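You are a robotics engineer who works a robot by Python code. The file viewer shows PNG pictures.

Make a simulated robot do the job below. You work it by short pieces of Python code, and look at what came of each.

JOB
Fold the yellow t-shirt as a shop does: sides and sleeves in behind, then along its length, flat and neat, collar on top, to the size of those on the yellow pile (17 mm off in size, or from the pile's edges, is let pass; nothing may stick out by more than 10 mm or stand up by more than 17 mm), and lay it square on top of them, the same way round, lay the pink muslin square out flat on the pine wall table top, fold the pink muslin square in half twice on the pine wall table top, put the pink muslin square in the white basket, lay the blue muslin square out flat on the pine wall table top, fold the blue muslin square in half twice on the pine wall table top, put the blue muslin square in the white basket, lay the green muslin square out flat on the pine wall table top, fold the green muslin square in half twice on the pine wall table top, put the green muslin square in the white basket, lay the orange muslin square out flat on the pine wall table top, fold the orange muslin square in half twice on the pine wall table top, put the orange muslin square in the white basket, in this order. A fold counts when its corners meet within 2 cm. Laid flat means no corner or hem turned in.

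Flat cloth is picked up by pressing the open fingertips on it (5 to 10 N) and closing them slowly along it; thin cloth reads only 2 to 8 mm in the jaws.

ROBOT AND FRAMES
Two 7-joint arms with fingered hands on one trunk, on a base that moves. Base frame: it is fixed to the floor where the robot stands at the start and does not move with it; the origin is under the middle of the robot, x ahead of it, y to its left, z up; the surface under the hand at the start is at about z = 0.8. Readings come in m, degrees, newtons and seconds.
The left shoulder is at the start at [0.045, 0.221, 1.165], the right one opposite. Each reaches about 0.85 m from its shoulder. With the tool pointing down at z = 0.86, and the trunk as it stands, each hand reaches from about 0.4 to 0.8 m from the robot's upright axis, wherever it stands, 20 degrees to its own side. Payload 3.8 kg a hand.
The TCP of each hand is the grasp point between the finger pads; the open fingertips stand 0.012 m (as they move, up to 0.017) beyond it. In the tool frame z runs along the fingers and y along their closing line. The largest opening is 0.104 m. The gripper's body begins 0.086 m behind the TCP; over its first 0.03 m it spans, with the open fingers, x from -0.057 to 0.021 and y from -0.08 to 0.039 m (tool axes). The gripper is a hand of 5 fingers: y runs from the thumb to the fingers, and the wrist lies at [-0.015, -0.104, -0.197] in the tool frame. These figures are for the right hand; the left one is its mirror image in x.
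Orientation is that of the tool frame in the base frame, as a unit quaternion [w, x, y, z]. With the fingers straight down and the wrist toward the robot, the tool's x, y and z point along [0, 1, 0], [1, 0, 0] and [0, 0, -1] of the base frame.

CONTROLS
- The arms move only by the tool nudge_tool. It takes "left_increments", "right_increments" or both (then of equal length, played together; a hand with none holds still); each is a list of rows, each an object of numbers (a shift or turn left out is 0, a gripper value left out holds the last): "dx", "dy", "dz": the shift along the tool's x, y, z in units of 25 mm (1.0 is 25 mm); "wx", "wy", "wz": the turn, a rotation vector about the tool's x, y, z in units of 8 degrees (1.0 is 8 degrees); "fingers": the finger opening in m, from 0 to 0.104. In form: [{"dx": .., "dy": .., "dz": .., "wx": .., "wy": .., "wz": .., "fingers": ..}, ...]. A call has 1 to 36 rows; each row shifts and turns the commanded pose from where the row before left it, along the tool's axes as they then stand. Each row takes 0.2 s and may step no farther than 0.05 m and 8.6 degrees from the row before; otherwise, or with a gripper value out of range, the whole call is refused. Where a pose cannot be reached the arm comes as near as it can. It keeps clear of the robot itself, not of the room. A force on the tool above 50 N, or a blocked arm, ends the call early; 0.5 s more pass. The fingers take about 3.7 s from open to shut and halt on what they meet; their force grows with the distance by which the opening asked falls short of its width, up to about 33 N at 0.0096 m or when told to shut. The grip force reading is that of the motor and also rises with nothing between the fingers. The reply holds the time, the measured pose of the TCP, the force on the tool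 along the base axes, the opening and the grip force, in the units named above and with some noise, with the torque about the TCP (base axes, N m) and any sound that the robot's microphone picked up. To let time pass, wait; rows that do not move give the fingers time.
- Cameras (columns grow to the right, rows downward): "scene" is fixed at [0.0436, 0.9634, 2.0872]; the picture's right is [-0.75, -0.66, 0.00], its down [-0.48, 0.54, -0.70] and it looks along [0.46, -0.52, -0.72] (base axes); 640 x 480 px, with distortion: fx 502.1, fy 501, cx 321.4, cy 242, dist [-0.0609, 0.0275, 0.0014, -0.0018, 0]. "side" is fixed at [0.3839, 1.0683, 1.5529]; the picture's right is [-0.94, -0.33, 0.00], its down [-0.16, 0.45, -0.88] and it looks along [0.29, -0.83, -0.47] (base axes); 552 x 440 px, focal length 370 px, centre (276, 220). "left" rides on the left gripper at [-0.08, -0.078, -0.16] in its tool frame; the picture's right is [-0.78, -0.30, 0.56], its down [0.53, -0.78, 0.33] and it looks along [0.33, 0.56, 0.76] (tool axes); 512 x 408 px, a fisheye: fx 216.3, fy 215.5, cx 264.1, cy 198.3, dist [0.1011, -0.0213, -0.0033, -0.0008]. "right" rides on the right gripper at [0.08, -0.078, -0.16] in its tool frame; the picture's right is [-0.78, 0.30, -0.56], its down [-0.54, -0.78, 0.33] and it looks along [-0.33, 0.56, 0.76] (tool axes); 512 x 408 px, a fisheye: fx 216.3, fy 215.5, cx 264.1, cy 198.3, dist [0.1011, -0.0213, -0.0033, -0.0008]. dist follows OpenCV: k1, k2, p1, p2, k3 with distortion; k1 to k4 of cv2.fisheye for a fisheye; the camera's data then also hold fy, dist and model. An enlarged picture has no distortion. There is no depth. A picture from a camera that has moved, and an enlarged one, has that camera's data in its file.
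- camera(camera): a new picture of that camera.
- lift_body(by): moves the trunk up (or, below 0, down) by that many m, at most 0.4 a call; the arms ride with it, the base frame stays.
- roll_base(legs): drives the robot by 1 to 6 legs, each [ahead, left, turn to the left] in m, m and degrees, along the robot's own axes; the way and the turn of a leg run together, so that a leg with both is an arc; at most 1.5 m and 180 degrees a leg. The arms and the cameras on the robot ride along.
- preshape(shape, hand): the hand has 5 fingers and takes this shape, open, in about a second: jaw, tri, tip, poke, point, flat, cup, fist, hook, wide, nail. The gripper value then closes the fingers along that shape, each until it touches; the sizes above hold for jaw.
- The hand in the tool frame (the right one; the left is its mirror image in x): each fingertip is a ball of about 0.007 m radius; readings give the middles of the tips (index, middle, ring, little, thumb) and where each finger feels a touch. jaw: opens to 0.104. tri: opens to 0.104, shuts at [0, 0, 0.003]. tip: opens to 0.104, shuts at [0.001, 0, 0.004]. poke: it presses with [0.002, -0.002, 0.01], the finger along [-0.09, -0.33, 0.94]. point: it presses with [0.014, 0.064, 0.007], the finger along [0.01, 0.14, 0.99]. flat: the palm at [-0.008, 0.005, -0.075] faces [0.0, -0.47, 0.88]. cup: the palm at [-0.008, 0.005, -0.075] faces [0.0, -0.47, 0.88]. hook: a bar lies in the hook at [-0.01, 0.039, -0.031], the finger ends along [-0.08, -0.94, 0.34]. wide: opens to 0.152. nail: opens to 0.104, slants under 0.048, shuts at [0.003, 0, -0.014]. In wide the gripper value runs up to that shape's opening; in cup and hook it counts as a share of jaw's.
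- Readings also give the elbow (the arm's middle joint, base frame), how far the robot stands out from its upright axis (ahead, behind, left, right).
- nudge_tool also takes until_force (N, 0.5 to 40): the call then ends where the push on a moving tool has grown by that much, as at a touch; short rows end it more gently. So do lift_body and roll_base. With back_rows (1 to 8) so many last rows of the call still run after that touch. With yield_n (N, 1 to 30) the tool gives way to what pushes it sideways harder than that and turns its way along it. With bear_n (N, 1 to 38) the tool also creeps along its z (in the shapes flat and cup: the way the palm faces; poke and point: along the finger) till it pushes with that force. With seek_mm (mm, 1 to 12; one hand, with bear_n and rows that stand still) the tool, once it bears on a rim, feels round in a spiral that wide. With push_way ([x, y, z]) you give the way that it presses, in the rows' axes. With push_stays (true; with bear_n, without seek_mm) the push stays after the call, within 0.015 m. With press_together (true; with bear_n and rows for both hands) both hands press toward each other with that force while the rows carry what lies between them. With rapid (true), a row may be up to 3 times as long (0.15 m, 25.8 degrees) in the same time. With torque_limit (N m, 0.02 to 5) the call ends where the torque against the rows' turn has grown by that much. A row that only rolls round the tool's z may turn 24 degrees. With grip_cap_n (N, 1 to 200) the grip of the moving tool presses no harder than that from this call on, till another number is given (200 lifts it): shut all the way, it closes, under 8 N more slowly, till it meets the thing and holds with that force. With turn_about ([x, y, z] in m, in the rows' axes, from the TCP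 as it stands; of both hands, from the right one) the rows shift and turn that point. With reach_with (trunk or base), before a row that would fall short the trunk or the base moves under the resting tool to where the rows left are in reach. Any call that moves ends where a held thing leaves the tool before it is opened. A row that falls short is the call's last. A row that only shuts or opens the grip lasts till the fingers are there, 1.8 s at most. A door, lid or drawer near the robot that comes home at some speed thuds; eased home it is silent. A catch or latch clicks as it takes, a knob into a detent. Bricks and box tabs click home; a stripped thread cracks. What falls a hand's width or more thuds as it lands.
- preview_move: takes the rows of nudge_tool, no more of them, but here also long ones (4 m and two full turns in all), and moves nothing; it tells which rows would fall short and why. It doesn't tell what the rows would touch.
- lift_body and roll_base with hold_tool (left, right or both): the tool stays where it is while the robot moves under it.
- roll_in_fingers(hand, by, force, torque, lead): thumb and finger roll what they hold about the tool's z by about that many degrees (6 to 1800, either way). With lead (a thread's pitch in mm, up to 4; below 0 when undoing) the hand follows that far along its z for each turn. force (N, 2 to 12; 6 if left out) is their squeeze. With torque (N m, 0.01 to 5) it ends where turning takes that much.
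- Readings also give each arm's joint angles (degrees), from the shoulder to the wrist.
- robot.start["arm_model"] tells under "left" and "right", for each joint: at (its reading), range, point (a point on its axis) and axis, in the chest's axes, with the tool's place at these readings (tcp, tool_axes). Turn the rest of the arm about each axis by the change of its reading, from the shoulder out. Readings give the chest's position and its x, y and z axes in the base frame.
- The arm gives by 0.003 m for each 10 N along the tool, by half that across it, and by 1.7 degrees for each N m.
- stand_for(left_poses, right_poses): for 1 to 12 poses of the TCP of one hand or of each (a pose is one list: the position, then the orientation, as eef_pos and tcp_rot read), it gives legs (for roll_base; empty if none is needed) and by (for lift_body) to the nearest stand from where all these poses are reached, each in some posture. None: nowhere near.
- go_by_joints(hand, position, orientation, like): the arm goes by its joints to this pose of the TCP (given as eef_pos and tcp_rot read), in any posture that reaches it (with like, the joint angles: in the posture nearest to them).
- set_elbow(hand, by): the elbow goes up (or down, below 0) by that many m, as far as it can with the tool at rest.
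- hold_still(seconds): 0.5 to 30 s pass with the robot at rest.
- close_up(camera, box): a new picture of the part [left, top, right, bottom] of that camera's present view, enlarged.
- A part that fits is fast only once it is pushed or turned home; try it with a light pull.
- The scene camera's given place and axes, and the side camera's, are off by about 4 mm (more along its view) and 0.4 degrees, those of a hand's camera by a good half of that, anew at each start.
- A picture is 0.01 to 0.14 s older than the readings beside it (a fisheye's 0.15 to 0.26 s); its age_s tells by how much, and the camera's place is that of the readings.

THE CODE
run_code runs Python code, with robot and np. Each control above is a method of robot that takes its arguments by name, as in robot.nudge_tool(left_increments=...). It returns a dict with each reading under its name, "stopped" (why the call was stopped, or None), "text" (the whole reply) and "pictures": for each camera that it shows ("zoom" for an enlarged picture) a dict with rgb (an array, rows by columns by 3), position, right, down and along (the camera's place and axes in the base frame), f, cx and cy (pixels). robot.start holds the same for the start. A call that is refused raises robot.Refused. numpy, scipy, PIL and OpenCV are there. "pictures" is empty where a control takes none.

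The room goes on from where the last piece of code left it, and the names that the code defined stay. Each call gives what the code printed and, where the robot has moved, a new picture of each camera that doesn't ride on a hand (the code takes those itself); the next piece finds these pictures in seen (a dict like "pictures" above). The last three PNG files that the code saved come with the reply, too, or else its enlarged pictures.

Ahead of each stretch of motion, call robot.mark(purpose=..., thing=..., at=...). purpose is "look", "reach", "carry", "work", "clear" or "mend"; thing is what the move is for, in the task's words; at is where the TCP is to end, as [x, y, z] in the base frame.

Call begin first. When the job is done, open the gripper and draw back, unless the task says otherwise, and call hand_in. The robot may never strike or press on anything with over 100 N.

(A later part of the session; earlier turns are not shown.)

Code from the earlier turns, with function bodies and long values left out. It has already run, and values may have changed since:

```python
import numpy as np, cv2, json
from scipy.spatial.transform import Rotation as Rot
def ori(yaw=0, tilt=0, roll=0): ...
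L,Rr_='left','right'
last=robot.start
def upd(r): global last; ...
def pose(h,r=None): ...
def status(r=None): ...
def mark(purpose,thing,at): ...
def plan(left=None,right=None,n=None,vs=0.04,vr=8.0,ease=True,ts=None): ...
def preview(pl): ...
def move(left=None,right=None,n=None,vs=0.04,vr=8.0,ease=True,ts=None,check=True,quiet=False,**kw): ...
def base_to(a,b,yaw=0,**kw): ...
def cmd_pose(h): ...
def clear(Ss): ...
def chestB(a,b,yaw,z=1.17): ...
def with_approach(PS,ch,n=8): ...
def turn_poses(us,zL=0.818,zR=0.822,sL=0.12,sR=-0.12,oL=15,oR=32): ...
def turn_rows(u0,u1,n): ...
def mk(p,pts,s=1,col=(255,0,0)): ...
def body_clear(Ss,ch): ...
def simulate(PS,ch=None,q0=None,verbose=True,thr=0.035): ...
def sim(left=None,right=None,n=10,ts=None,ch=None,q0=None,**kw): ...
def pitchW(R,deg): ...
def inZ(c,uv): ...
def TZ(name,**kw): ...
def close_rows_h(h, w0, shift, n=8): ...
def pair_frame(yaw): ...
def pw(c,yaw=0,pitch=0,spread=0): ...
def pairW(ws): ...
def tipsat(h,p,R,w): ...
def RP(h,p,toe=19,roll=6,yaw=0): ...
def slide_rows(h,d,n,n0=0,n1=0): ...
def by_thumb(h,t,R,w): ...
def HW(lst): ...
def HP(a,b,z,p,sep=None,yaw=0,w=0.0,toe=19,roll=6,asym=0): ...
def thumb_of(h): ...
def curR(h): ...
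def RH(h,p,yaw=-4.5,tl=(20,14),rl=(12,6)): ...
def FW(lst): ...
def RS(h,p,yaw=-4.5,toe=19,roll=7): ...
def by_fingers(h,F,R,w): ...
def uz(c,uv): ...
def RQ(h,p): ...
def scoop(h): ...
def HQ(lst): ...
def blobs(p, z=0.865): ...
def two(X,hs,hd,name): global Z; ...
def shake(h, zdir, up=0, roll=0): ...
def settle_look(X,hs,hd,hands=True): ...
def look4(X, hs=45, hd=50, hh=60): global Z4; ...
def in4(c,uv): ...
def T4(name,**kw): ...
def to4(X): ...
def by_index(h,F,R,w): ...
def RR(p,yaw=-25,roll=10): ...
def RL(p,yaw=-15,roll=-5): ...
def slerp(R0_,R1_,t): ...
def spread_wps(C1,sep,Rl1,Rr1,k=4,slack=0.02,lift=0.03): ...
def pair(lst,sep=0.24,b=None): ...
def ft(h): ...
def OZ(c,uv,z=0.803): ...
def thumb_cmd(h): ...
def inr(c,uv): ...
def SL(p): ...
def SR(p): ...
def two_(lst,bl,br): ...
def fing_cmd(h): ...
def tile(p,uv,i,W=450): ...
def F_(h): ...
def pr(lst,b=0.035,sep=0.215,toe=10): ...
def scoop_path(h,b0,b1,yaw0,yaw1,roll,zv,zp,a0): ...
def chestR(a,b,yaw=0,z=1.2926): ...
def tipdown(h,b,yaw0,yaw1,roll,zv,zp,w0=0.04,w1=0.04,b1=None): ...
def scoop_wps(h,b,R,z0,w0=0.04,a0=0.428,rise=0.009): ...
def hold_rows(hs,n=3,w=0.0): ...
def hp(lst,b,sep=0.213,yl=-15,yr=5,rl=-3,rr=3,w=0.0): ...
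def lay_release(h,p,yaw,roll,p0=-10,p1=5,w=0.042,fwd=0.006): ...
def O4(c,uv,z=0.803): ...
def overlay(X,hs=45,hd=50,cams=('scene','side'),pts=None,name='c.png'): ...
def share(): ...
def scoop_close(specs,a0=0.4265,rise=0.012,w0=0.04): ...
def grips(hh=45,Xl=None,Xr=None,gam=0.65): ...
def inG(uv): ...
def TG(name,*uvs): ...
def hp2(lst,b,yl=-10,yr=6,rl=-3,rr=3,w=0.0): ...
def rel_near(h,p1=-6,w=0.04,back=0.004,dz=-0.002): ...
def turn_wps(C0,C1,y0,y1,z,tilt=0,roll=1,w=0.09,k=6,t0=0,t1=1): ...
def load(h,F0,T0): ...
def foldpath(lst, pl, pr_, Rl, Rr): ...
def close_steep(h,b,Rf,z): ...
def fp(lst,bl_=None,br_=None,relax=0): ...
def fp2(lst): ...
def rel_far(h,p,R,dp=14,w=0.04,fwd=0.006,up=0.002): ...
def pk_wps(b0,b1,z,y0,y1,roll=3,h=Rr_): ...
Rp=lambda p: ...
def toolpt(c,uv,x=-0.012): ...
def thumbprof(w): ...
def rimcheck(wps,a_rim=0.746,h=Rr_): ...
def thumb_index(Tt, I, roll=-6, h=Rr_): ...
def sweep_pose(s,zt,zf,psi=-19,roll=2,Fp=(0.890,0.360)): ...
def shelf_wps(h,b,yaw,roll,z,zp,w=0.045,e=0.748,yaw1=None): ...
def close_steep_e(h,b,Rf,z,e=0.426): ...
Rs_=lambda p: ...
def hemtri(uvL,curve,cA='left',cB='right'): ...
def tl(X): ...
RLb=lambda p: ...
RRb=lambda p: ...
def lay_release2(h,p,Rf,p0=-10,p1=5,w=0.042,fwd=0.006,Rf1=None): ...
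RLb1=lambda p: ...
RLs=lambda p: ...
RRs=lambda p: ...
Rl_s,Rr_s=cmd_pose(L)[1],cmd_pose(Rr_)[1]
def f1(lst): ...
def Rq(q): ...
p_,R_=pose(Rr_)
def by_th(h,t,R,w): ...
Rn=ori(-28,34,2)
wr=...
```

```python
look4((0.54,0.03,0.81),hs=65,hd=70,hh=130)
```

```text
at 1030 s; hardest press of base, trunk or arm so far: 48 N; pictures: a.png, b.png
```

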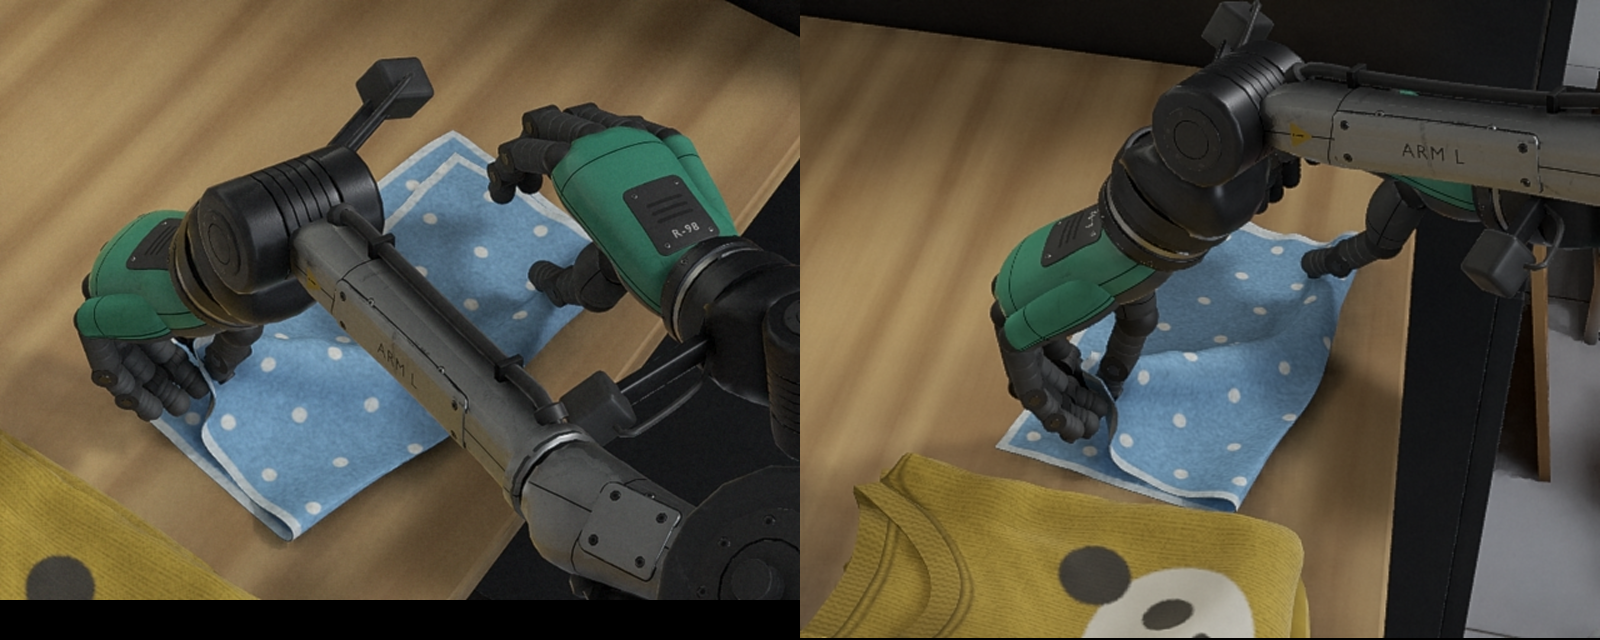

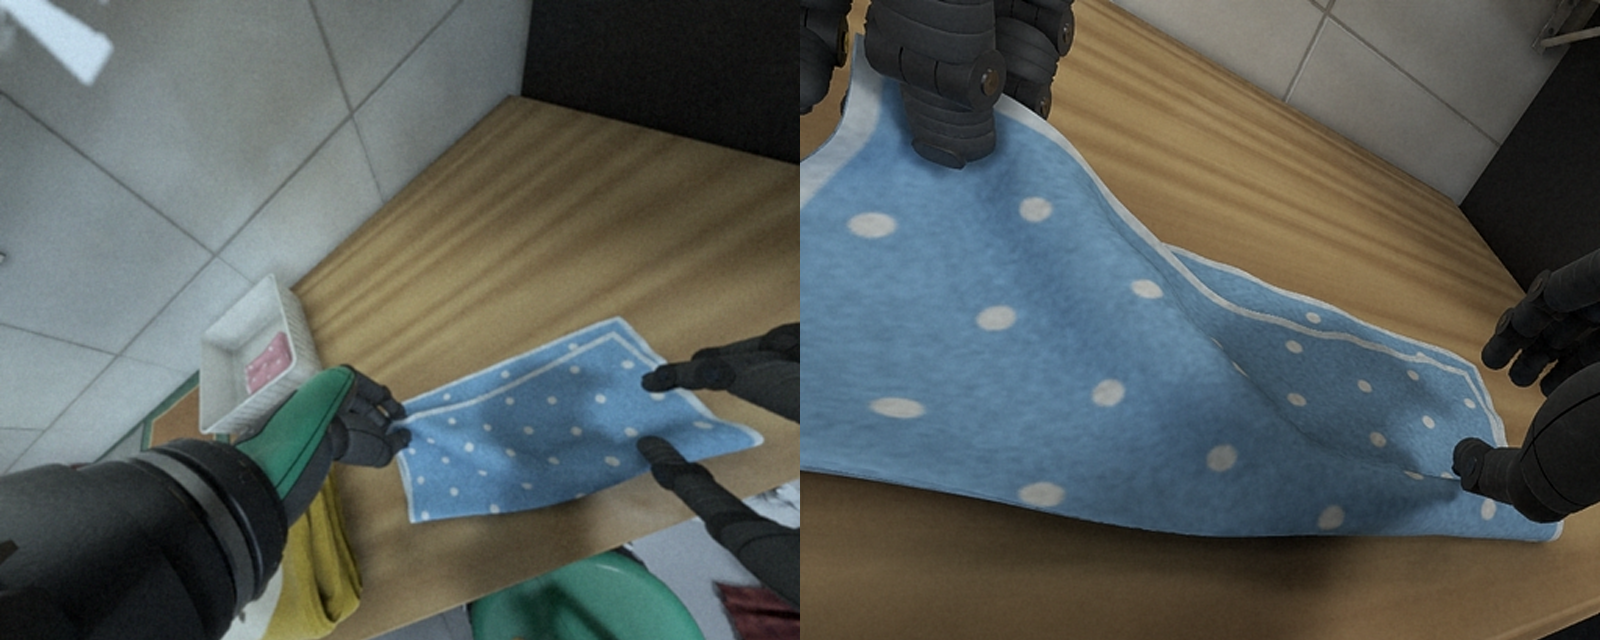

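```python
NRt=T4('NR',scene=(455,154),left=(615,333)); FR=O4('scene',(453,131)); O4('left',(620,317)); FL=O4('side',(995,448))
T4('foldL',scene=(292,542),side=(1238,513)); T4('foldR',left=(762,441),right=(1560,538))
Rl_e=lambda p: Rot.from_euler('z',-11,degrees=True).as_matrix()@pitchW(Rl_s,p-50)
for p in (-8,-4):
    pL=(0.603,0.146,0.826)
    wl=[((0.595,0.143,0.833),Rl_e(p-2),0.0),(pL,Rl_e(p),0.0)]
    e=sim(left=wl,n=8); print(tipsat(L,*wl[-1]))
```

```text
NR [ 0.5608 -0.0578  0.8345] [array([ 0.8, -0.9]), array([-0.8,  0.5])]
scene (453, 131) [ 0.5813 -0.0961  0.803 ]
left (620, 317) [ 0.576  -0.0974  0.803 ]
side (995, 448) [0.6356 0.1629 0.803 ]
foldL [0.5029 0.1882 0.81  ] [array([0.1, 0.1]), array([ 0.1, -0. ])]
foldR [ 0.4531 -0.0779  0.8085] [array([-3.9, -0.2]), array([2.6, 0.1])]
err {'left': 0.0153} arm-arm (0.093, 'cam', 'cam', 7) {}
   left [ 63.  -5. -58.  18.  55. -41.   6.] sw52 E [0.23 0.31 1.15]
[[0.608 0.138 0.822]
 [0.612 0.154 0.819]
 [0.617 0.171 0.82 ]
 [0.623 0.187 0.833]
 [0.595 0.148 0.825]]
err {'left': 0.0071} arm-arm (0.086, 'cam', 'cam', 7) {}
   left [ 65. -11. -55.   5.  59. -34.  -3.] sw-132 E [0.23 0.28 1.17]
[[0.608 0.138 0.823]
 [0.612 0.154 0.82 ]
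 [0.618 0.171 0.821]
 [0.622 0.187 0.834]
 [0.595 0.148 0.825]]
at 1030 s; hardest press of base, trunk or arm so far: 48 N; pictures: none, as the robot has not moved
```

```python
for dy in (-8,):
  for p in (-2,1,4):
    Rl_e=lambda p: Rot.from_euler('z',dy,degrees=True).as_matrix()@pitchW(Rl_s,p-50)
    pL=(0.603,0.147,0.826)
    wl=[((0.594,0.143,0.834),Rl_e(p-3),0.0),(pL,Rl_e(p),0.0)]
    e=sim(left=wl,n=8); print(p,preview(plan(left=wl,n=8))[:200])
```

```text
err {'left': 0.0002} arm-arm (0.088, 'cam', 'cam', 7) {}
   left [ 61.  -4. -58.  20.  50. -36.  12.] sw51 E [0.23 0.31 1.14]
-2 every row is in reach
err {'left': 0.0002} arm-arm (0.078, 'cam', 'cam', 7) {}
   left [ 58.   1. -61.  30.  46. -35.  19.] sw54 E [0.22 0.33 1.13]
1 every row is in reach
err {'left': 0.0002} arm-arm (0.068, 'cam', 'cam', 7) {}
   left [ 56.   4. -63.  36.  42. -33.  25.] sw55 E [0.22 0.35 1.12]
4 every row is in reach
at 1030 s; hardest press of base, trunk or arm so far: 48 N; pictures: scene, side
```

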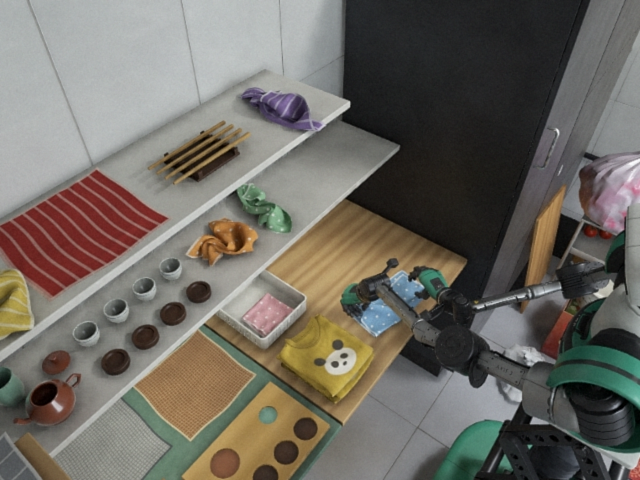

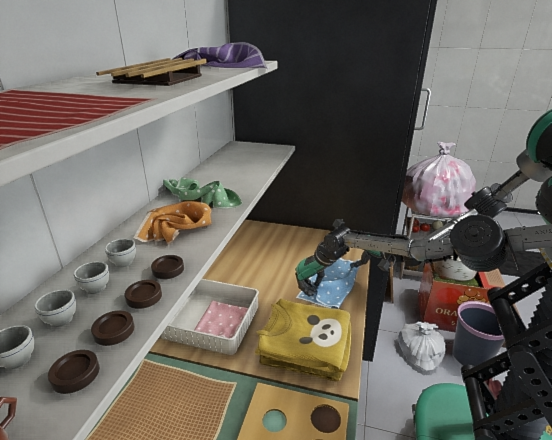

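```python
pL=(0.603,0.147,0.826)
wl=[((0.594,0.143,0.834),Rl_e(-5),0.0),(pL,Rl_e(-1),0.0)]
wr=[((0.492,-0.04,0.872),ori(-18,28,2),0.045),((0.485,-0.085,0.90),ori(5,15,1),0.07)]
mark('work','blue muslin square',pL)
r=move(left=wl,right=wr,n=9)
look4((0.55,0.035,0.81),hs=65,hd=70,hh=130)
```

```text
t 1032.3 base [-0.05   0.135] 0.15 chest z 1.279
  left [0.603  0.1468 0.8257] ytr [-12.3  -0.6  -9.1] w 0.0018 g 14.3 F [ 0.3 -0.2  0.5] E [0.23 0.32 1.14] sw59 [ 61  -1 -66  25  54 -34  17]
  right [ 0.4858 -0.0847  0.8998] ytr [ 5.  14.9  1.2] w 0.0689 g 0.1 F [0.  0.1 0. ] E [ 0.08 -0.31  1.12] sw72 [ 31  55 -52 105  15 -44  57]
at 1032 s; hardest press of base, trunk or arm so far: 48 N; pictures: scene, side, a.png, b.png
```

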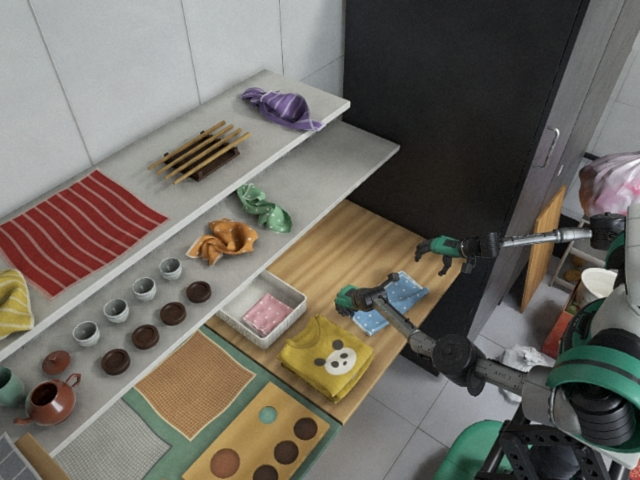

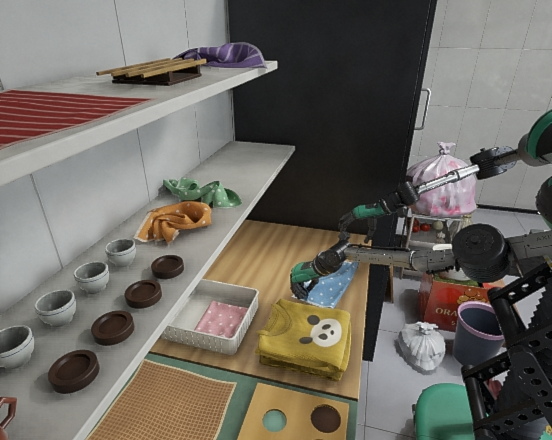

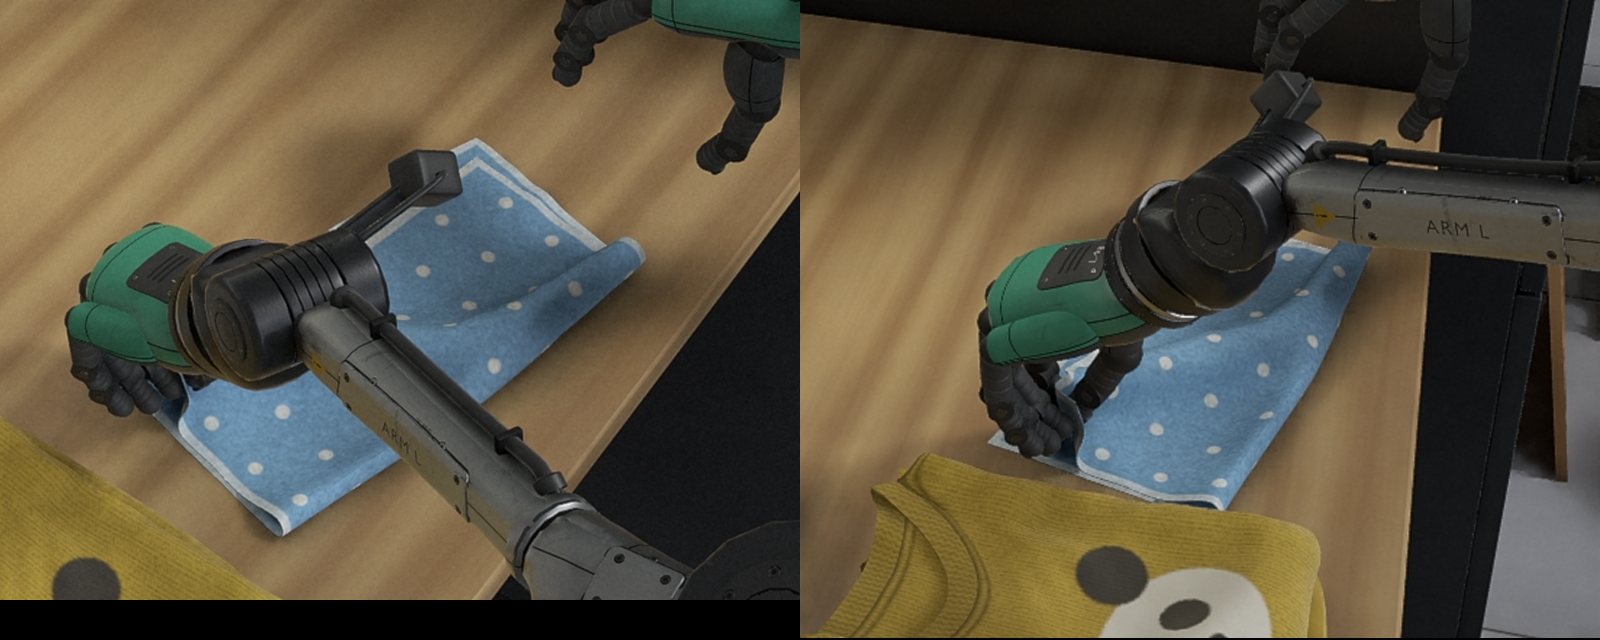

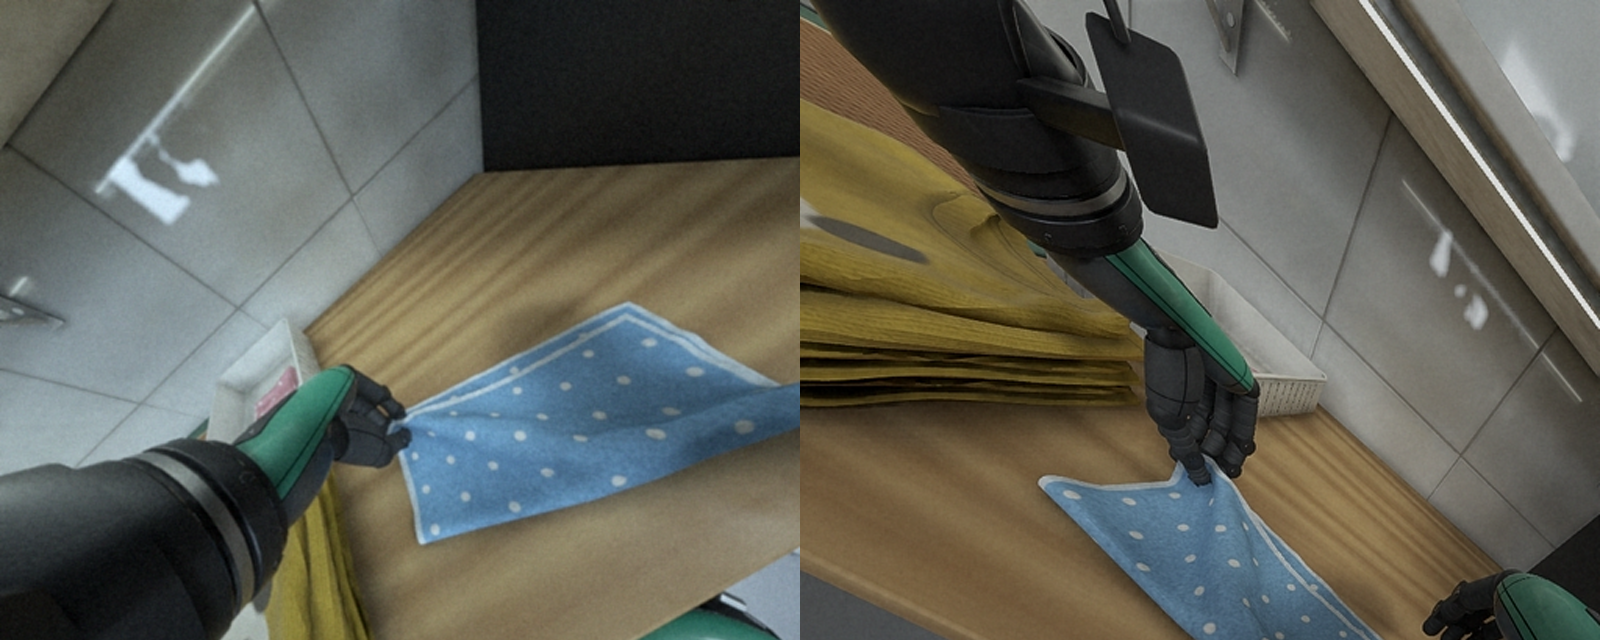

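```python
FL=O4('side',(987,443)); FR=O4('scene',(475,138)); NRt=O4('scene',(473,157),0.807); O4('left',(629,303)); O4('left',(632,314),0.807)
fL=T4('foldL',scene=(283,536),left=(422,543),right=(1040,483)); fR=O4('scene',(645,258),0.809)
print('bottom lengths',np.linalg.norm((FL-fL)[:2]),np.linalg.norm((FR-fR)[:2]))
print('far hem az',np.degrees(np.arctan2(*(FL-FR)[[0,1]])))
u=(FL-fL)[:2]/np.linalg.norm((FL-fL)[:2])
for uv,uv2 in [((300,500),(435,529)),((255,468),(427,489)),((212,426),(414,457))]:
    X=T4('dot',scene=uv,left=uv2); print('  from fold',((X-fL)[:2]@u).round(4),'to FL',((FL-X)[:2]@u).round(4))
```

```text
side (987, 443) [0.6496 0.1624 0.803 ]
scene (475, 138) [ 0.5811 -0.0937  0.803 ]
scene (473, 157) [ 0.5734 -0.0777  0.807 ]
left (629, 303) [ 0.5751 -0.0937  0.803 ]
left (632, 314) [ 0.5647 -0.0802  0.807 ]
foldL [0.5183 0.1921 0.8067] [array([2.5, 0.8]), array([-1.9,  1.7]), array([4.8, 2.1])]
scene (645, 258) [ 0.4627 -0.071   0.809 ]
bottom lengths 0.13453802026357692 0.12063414297732772
far hem az 14.960910975222365
dot [0.5225 0.1714 0.8101] [array([2.1, 0.9]), array([-0.8, -0.8])]
  from fold 0.0086 to FL 0.1259
dot [0.5542 0.1624 0.7989] [array([2.7, 1.6]), array([-0.9, -1. ])]
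  from fold 0.0415 to FL 0.093
dot [0.5865 0.1558 0.8009] [array([1.2, 1.1]), array([-0.3, -0.5])]
  from fold 0.0745 to FL 0.0601
at 1032 s; hardest press of base, trunk or arm so far: 48 N; pictures: none, as the robot has not moved
```

```python
pL=np.array((0.6055,0.1515,0.8225)); Rl1=Rl_e(-1)
wl=[(pL,Rl1,0.0)]+rel_far(L,pL,Rl1,dp=12,w=0.04,fwd=0.008,up=0.001)
print(tipsat(L,*wl[0]),tipsat(L,*wl[-1]))
r=move(left=wl,n=11,ease=False,ts=[2/11,5/11,8/11,1])
look4((0.55,0.035,0.81),hs=65,hd=70,hh=130)
```

```text
[[0.611 0.144 0.819]
 [0.614 0.16  0.817]
 [0.619 0.177 0.818]
 [0.622 0.194 0.831]
 [0.598 0.153 0.821]] [[0.657 0.135 0.831]
 [0.661 0.151 0.829]
 [0.666 0.168 0.831]
 [0.666 0.185 0.844]
 [0.606 0.153 0.822]]
t 1035.2 base [-0.05   0.135] 0.15 chest z 1.279
  left [0.6325 0.1476 0.8292] ytr [-13.9  10.9  -5.9] w 0.0385 g 0.0 F [ 0.2 -0.   0.6] E [0.22 0.32 1.13] sw61 [ 60  -2 -69  24  44 -22  24]
  right [ 0.4858 -0.085   0.8997] ytr [ 5.  14.8  1.2] w 0.0689 g 0.1 F [ 0.   0.1 -0.1] E [ 0.08 -0.31  1.12] sw72 [ 31  55 -52 105  15 -44  57]
at 1035 s; hardest press of base, trunk or arm so far: 48 N; pictures: scene, side, a.png, b.png
```

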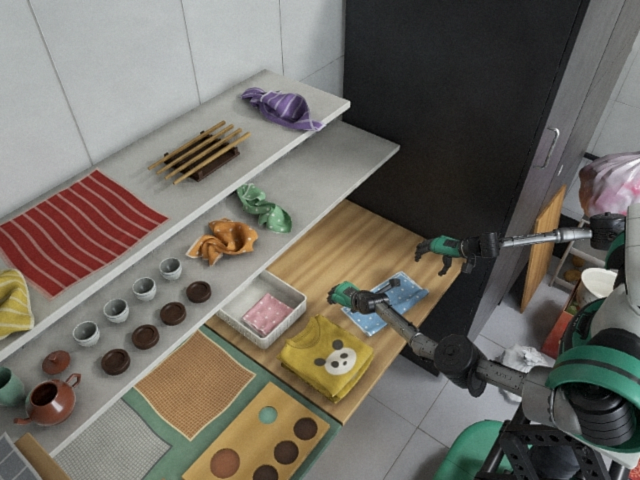

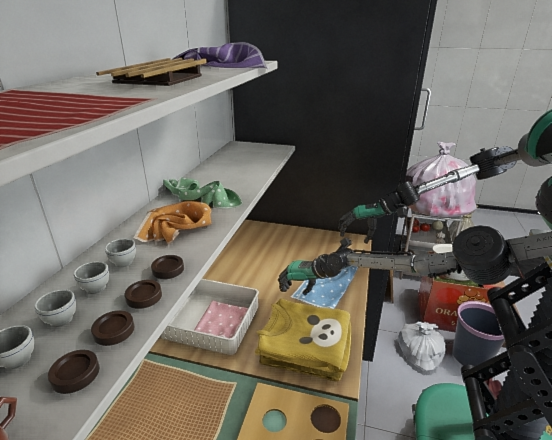

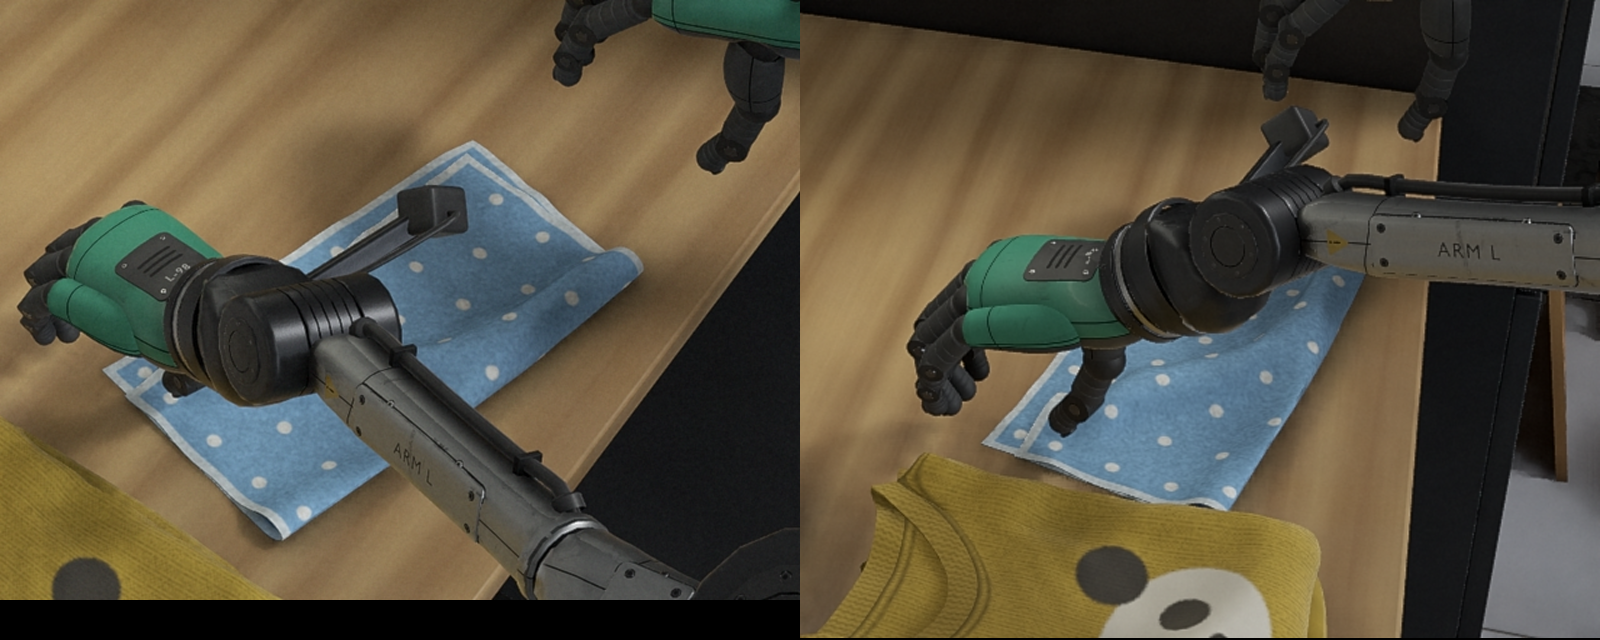

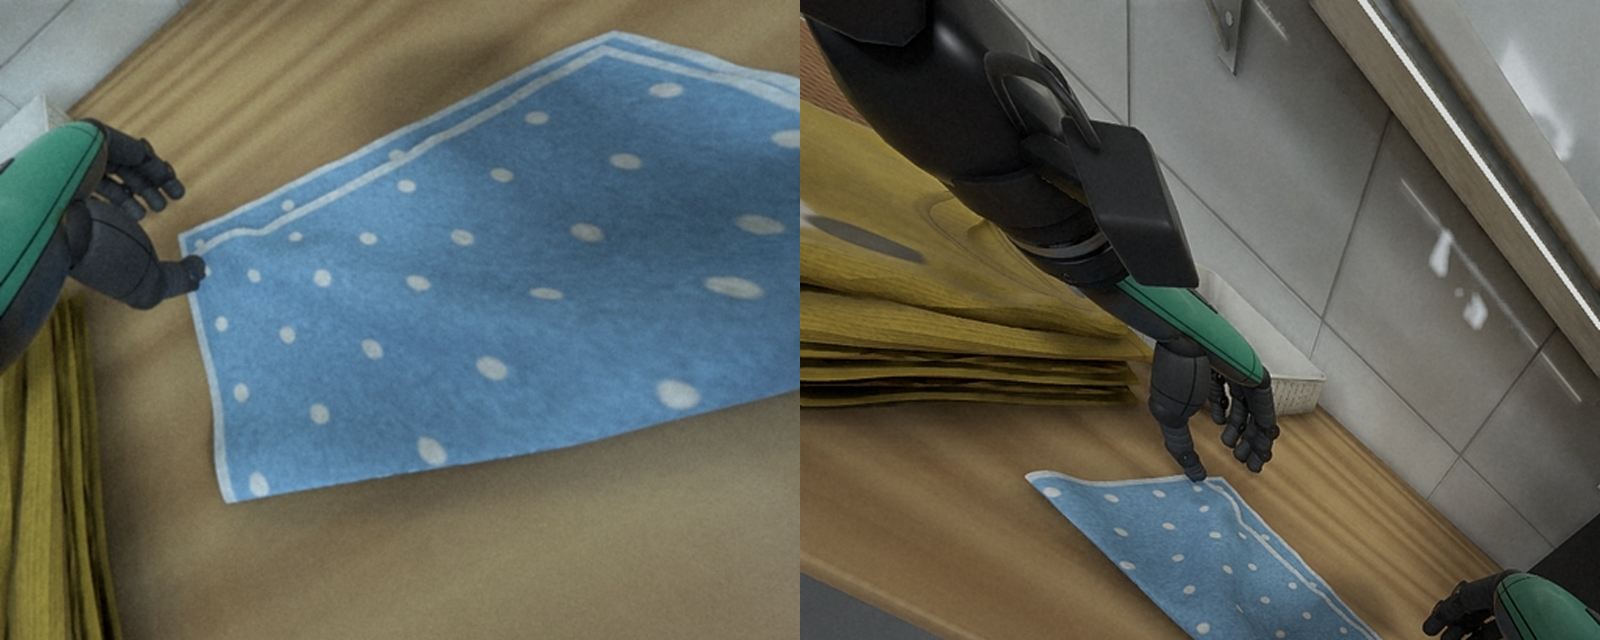

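```python
FL=T4('FL',scene=(102,368),side=(981,442)); NL=T4('NL',scene=(124,391),side=(1013,457))
FR=O4('scene',(473,140)); NRt=O4('scene',(468,153),0.806); O4('left',(614,31)); O4('left',(605,48),0.806)
fL=T4('foldL',scene=(287,538),left=(228,502),right=(1026,476)); fR=O4('scene',(643,270),0.809)
look4((0.60,0.165,0.81),hs=35,hd=35,hh=45)
```

```text
FL [0.6534 0.1607 0.8016] [array([0.3, 0.4]), array([-0.1, -0.2])]
NL [0.6354 0.1651 0.7997] [array([1. , 1.8]), array([-1. , -1.1])]
scene (473, 140) [ 0.5813 -0.0917  0.803 ]
scene (468, 153) [ 0.5774 -0.0794  0.806 ]
left (614, 31) [ 0.5771 -0.0916  0.803 ]
left (605, 48) [ 0.5722 -0.0772  0.806 ]
foldL [0.5149 0.195  0.811 ] [array([1.7, 1.4]), array([-2.9,  4.3]), array([5.2, 1.9])]
scene (643, 270) [ 0.4595 -0.0631  0.809 ]
at 1035 s; hardest press of base, trunk or arm so far: 48 N; pictures: a.png, b.png
```

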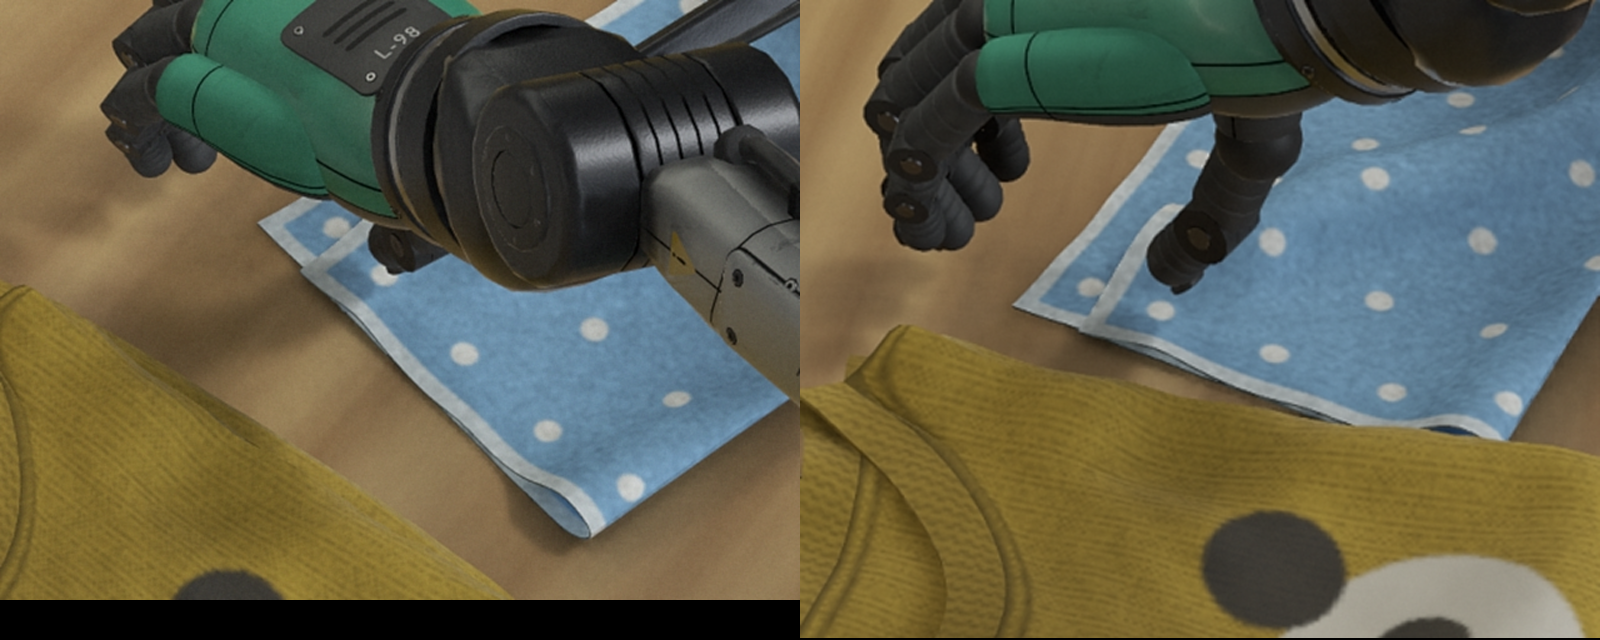

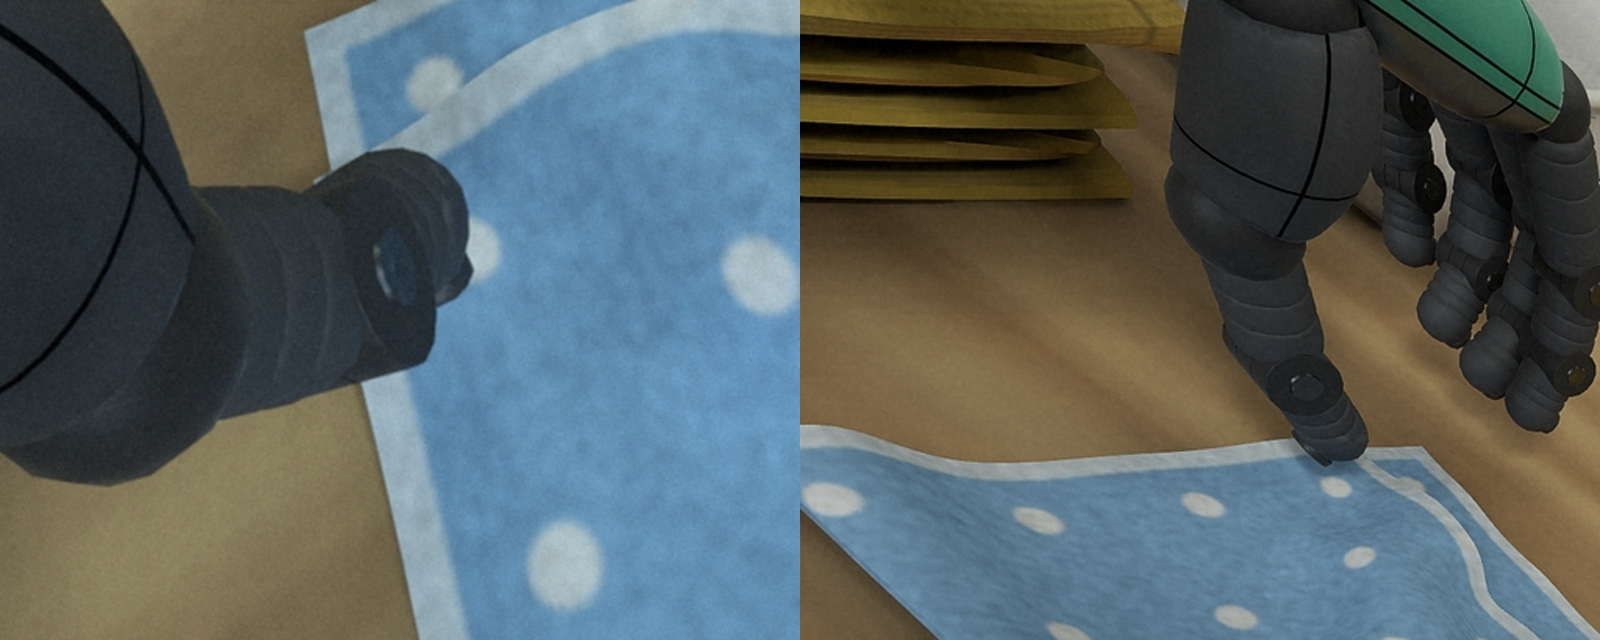

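```python
T4('apex',scene=(555,478),side=(1462,418),right=(825,425))
T4('dot at bulb',scene=(631,488),side=(1508,403),right=(830,499))
T4('dot2',scene=(547,431),side=(1392,392),right=(1038,521),left=None) if False else T4('dot2',scene=(547,431),side=(1392,392),right=(1038,521))
T4('dot3',scene=(465,354),side=(1274,353),right=(1202,504),left=(567,565))
T4('dot r2',scene=(677,399),side=(1493,330))
T4('dot r3',scene=(594,329),side=(1379,301),right=(1236,616))
T4('dot r4',side=(1272,242),left=(758,275),right=(1360,557))
T4('arch',side=(1168,205),left=(650,0),right=(1470,540))
print(last['left_fingertips'])
```

```text
apex [0.5283 0.1935 0.8176] [array([ 9.2, 12.2]), array([-0.6,  0.2]), array([18.1, -6. ])]
dot at bulb [0.5155 0.1805 0.8136] [array([0.9, 4.6]), array([5.7, 2. ]), array([14.7, -3.2])]
dot2 [0.5466 0.1731 0.8039] [array([1.5, 5. ]), array([4.4, 2.1]), array([11.2, -3.1])]
dot3 [0.5792 0.1638 0.8023] [array([3.2, 3.3]), array([4.9, 1.7]), array([14.2,  4.6]), array([-20.9,   6.5])]
dot r2 [0.5257 0.1414 0.8043] [array([-0. , -0.3]), array([0.5, 0.3])]
dot r3 [0.5557 0.1368 0.8033] [array([0.6, 4.7]), array([3.9, 1.6]), array([ 8.4, -2.6])]
dot r4 [0.5857 0.1304 0.8122] [array([5.7, 1.4]), array([-18.5,   8.8]), array([10.3,  4. ])]
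arch [0.6161 0.123  0.8128] [array([5.4, 1.4]), array([-17.5,   8.7]), array([9.1, 4.1])]
[[-0.0058, 0.0271, 0.0044], [0.0105, 0.0275, 0.0037], [0.0276, 0.0273, -0.0001], [0.0428, 0.0304, -0.0113], [-0.0002, -0.028, 0.0029]]
at 1035 s; hardest press of base, trunk or arm so far: 48 N; pictures: none, as the robot has not moved
```

```python
Rk=ori(-14,-2,-4); u_=np.array([0.97,-0.25,0]); Fs=np.array((0.5155,0.163,0.8115))
wl=[((0.585,0.155,0.852),ori(-14,5,-5),0.04),by_fingers(L,Fs+(0.002,0,0.026),Rk,0.04),by_fingers(L,Fs,Rk,0.04),by_fingers(L,Fs+u_*0.023,Rk,0.04)]
e=sim(left=wl,n=16,ts=[0.22,0.5,0.7,1]); print(tipsat(L,*wl[2]))
mark('mend','blue muslin square',wl[-1][0])
r=move(left=wl,n=17,ts=[0.25,0.52,0.7,1])
look4((0.58,0.14,0.81),hs=50,hd=50,hh=80)
```

```text
err {'left': 0.0002} arm-arm (0.097, 'cam', 'cam', 7) {('left', 'pile'): (0.027, 'knuck', 9)}
   left [ 51.  21. -73.  70.  33. -48.  44.] sw65 E [0.19 0.43 1.1 ]
[[0.514 0.157 0.812]
 [0.518 0.174 0.811]
 [0.523 0.19  0.813]
 [0.527 0.206 0.827]
 [0.462 0.177 0.815]]
t 1039.0 base [-0.05   0.135] 0.15 chest z 1.279
  left [0.5116 0.1635 0.8176] ytr [-13.9  -2.1  -4.1] w 0.0395 g 0.1 F [0.4 0.1 0.5] E [0.19 0.43 1.11] sw67 [ 53  21 -75  70  34 -48  46]
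  right [ 0.4858 -0.0848  0.8997] ytr [ 5.  14.9  1.1] w 0.0689 g 0.1 F [0.2 0.1 0. ] E [ 0.08 -0.31  1.12] sw72 [ 31  55 -52 105  15 -44  57]
at 1039 s; hardest press of base, trunk or arm so far: 48 N; pictures: scene, side, a.png, b.png
```

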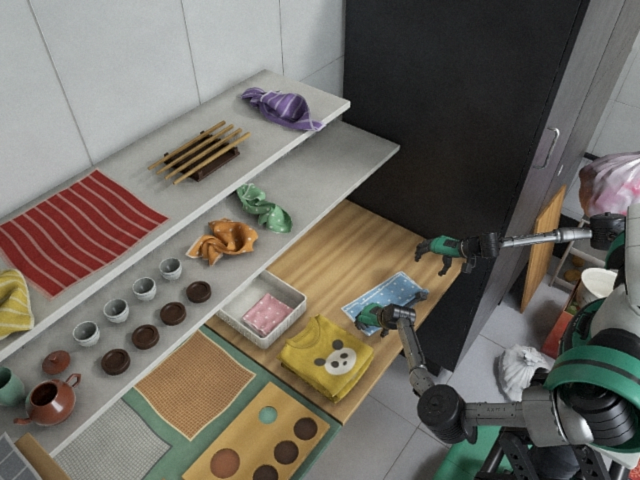

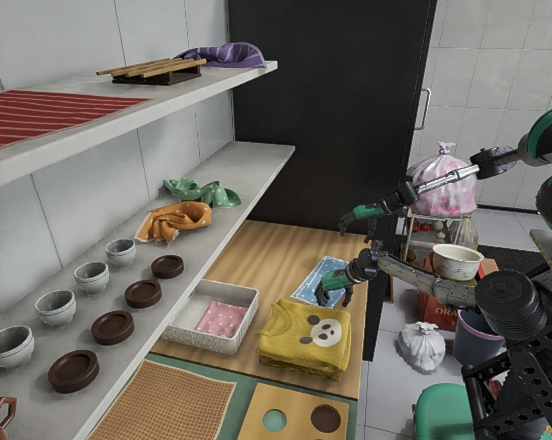

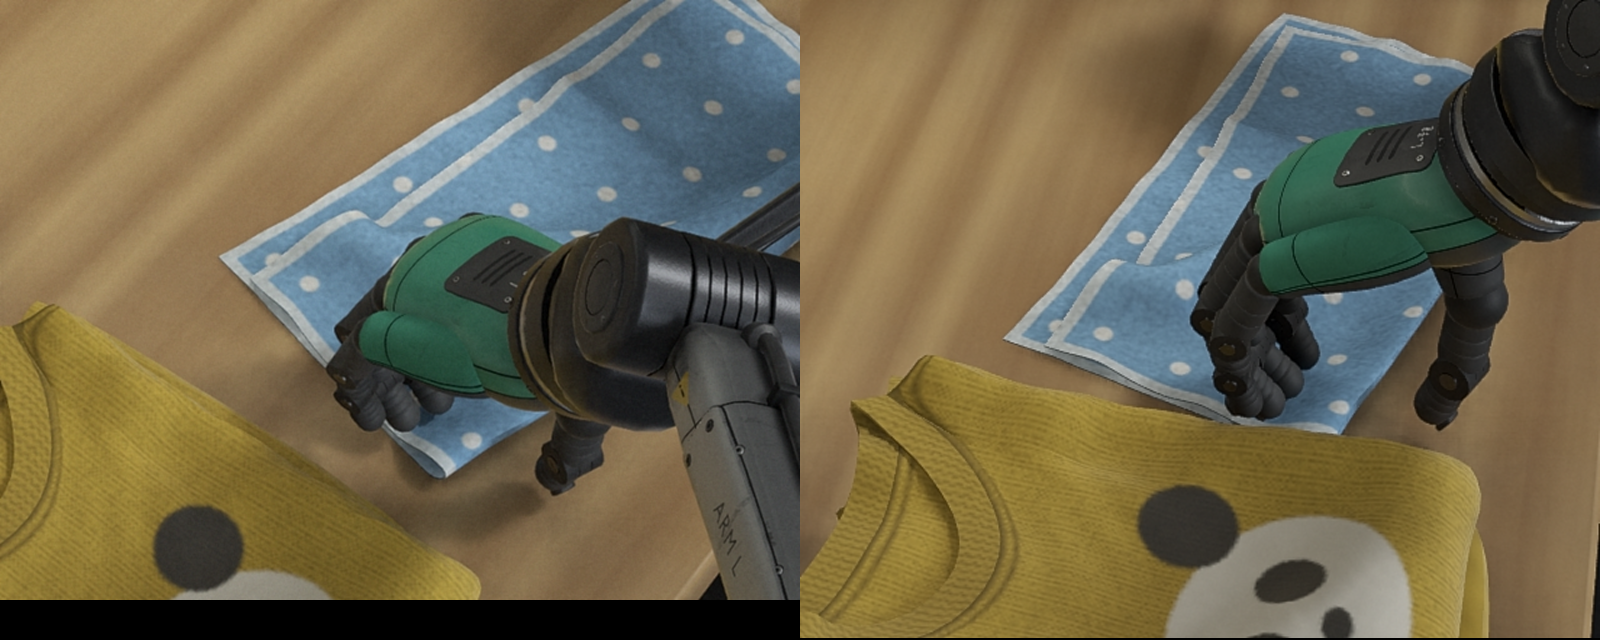

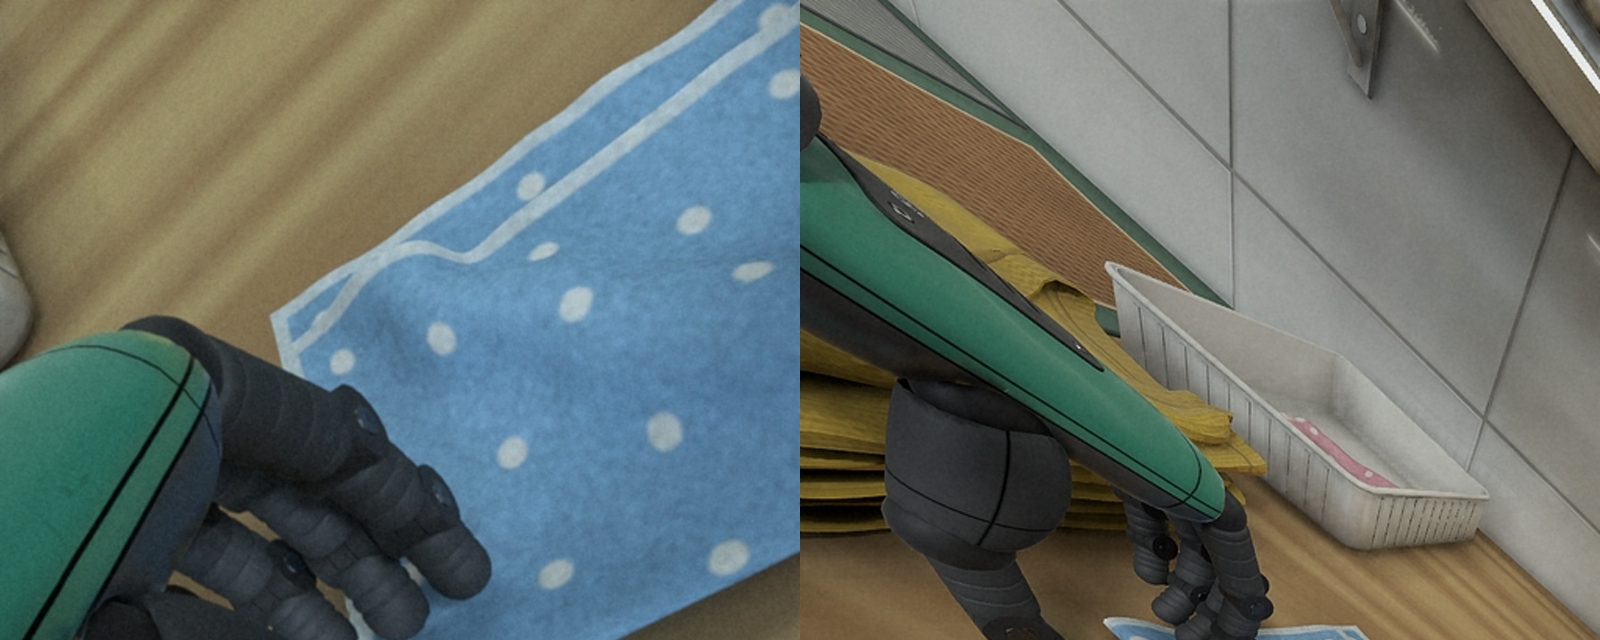

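```python
FL=T4('FL',scene=(218,257),side=(1003,340),left=(270,316)); NL=T4('NL',scene=(250,273),side=(1047,346),left=(291,347))
FR=O4('side',(1284,14)); O4('side',(1288,27),0.806)
T4('arch',scene=(355,210),side=(1118,259),left=(412,240))
T4('foldL',scene=(447,477),side=(1338,436))
T4('index',scene=(432,396),side=(1300,347),left=(458,566))
T4('dot',scene=(472,441),side=(1338,407))
print(tipsat(L,*pose(L),0.04))
```

```text
FL [0.6558 0.1563 0.7969] [array([ 2.1, -1.2]), array([-1.3,  0.5]), array([-0.4,  1.6])]
NL [0.6391 0.1564 0.7982] [array([3.6, 1. ]), array([-2.7, -0.4]), array([-0.8,  0.8])]
side (1284, 14) [ 0.5816 -0.0898  0.803 ]
side (1288, 27) [ 0.5778 -0.0754  0.806 ]
arch [0.6198 0.1123 0.8105] [array([ 3. , -0.9]), array([-2. ,  0.1]), array([-0.8,  2.4])]
foldL [0.5199 0.2001 0.8171] [array([-0.5, -1.2]), array([1.1, 1. ])]
index [0.5437 0.1568 0.8088] [array([ 19. , -12.4]), array([-6.9, 14. ]), array([-13.5,   2.1])]
dot [0.5227 0.1777 0.8116] [array([-0.2, -0.4]), array([0.6, 0.4])]
[[0.536 0.151 0.813]
 [0.54  0.167 0.812]
 [0.545 0.184 0.815]
 [0.549 0.199 0.829]
 [0.484 0.17  0.817]]
at 1039 s; hardest press of base, trunk or arm so far: 48 N; pictures: none, as the robot has not moved
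```

```python
Rk=ori(-2,-10,-3)
dB=np.array([0.05,0.02,0])
wl=[by_fingers(L,(0.548,0.155,0.835),ori(-12,-3,-4),0.04),by_index(L,np.array((0.637,0.110,0.85))-dB,Rk,0.04)]
e=sim(left=wl,n=8)
mark('mend','blue muslin square',(0.61,0.112,0.82))
r=move(left=wl,n=7,quiet=True)
r=base_to(0.0,0.155,0)
r=upd(robot.preshape(shape='tip',hand='left')); status(); print(last['left_fingertips'])
look4((0.62,0.11,0.815),hs=35,hd=35,hh=55)
```

```text
err {'left': 0.0002} arm-arm (0.082, 'cam', 'palm', 7) {('left', 'pile'): (0.034, 'knuck', 0)}
   left [ 64.  -5. -72.  35.  41. -56.  44.] sw62 E [0.23 0.31 1.15]
t 1042.0 base [-0.001  0.158] 0.05 chest z 1.279
  left [0.6082 0.1152 0.8603] ytr [ -2.5 -10.   -2.8] w 0.0395 g 0.0 F [ 0.5 -0.1  0.8] E [0.28 0.32 1.15] sw63 [ 64  -5 -72  35  42 -56  44]
  right [ 0.5323 -0.0671  0.9011] ytr [ 4.9 15.1  1.2] w 0.0689 g 0.1 F [-0.  -0.1  0. ] E [ 0.13 -0.29  1.12] sw72 [ 31  55 -52 105  15 -44  57]
t 1042.9 base [-0.001  0.158] 0.05 chest z 1.279
  left [0.6115 0.117  0.8578] ytr [ -2.3 -10.2  -3. ] w 0.0987 g 0.1 F [0.8 0.  0.5] E [0.28 0.32 1.15] sw62 [ 64  -4 -72  35  42 -56  44]
  right [ 0.5359 -0.0653  0.8995] ytr [ 4.8 14.9  1.1] w 0.0689 g 0.0 F [ 0.3 -0.1 -0.1] E [ 0.13 -0.29  1.12] sw72 [ 31  55 -52 105  15 -44  57]
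[[-0.0004, 0.0583, 0.0028], [0.0091, -0.0035, -0.0436], [0.0248, -0.0071, -0.0502], [0.0361, -0.0092, -0.0561], [0.0002, -0.0587, 0.0021]]
at 1043 s; hardest press of base, trunk or arm so far: 48 N; pictures: scene, side, a.png, b.png
```

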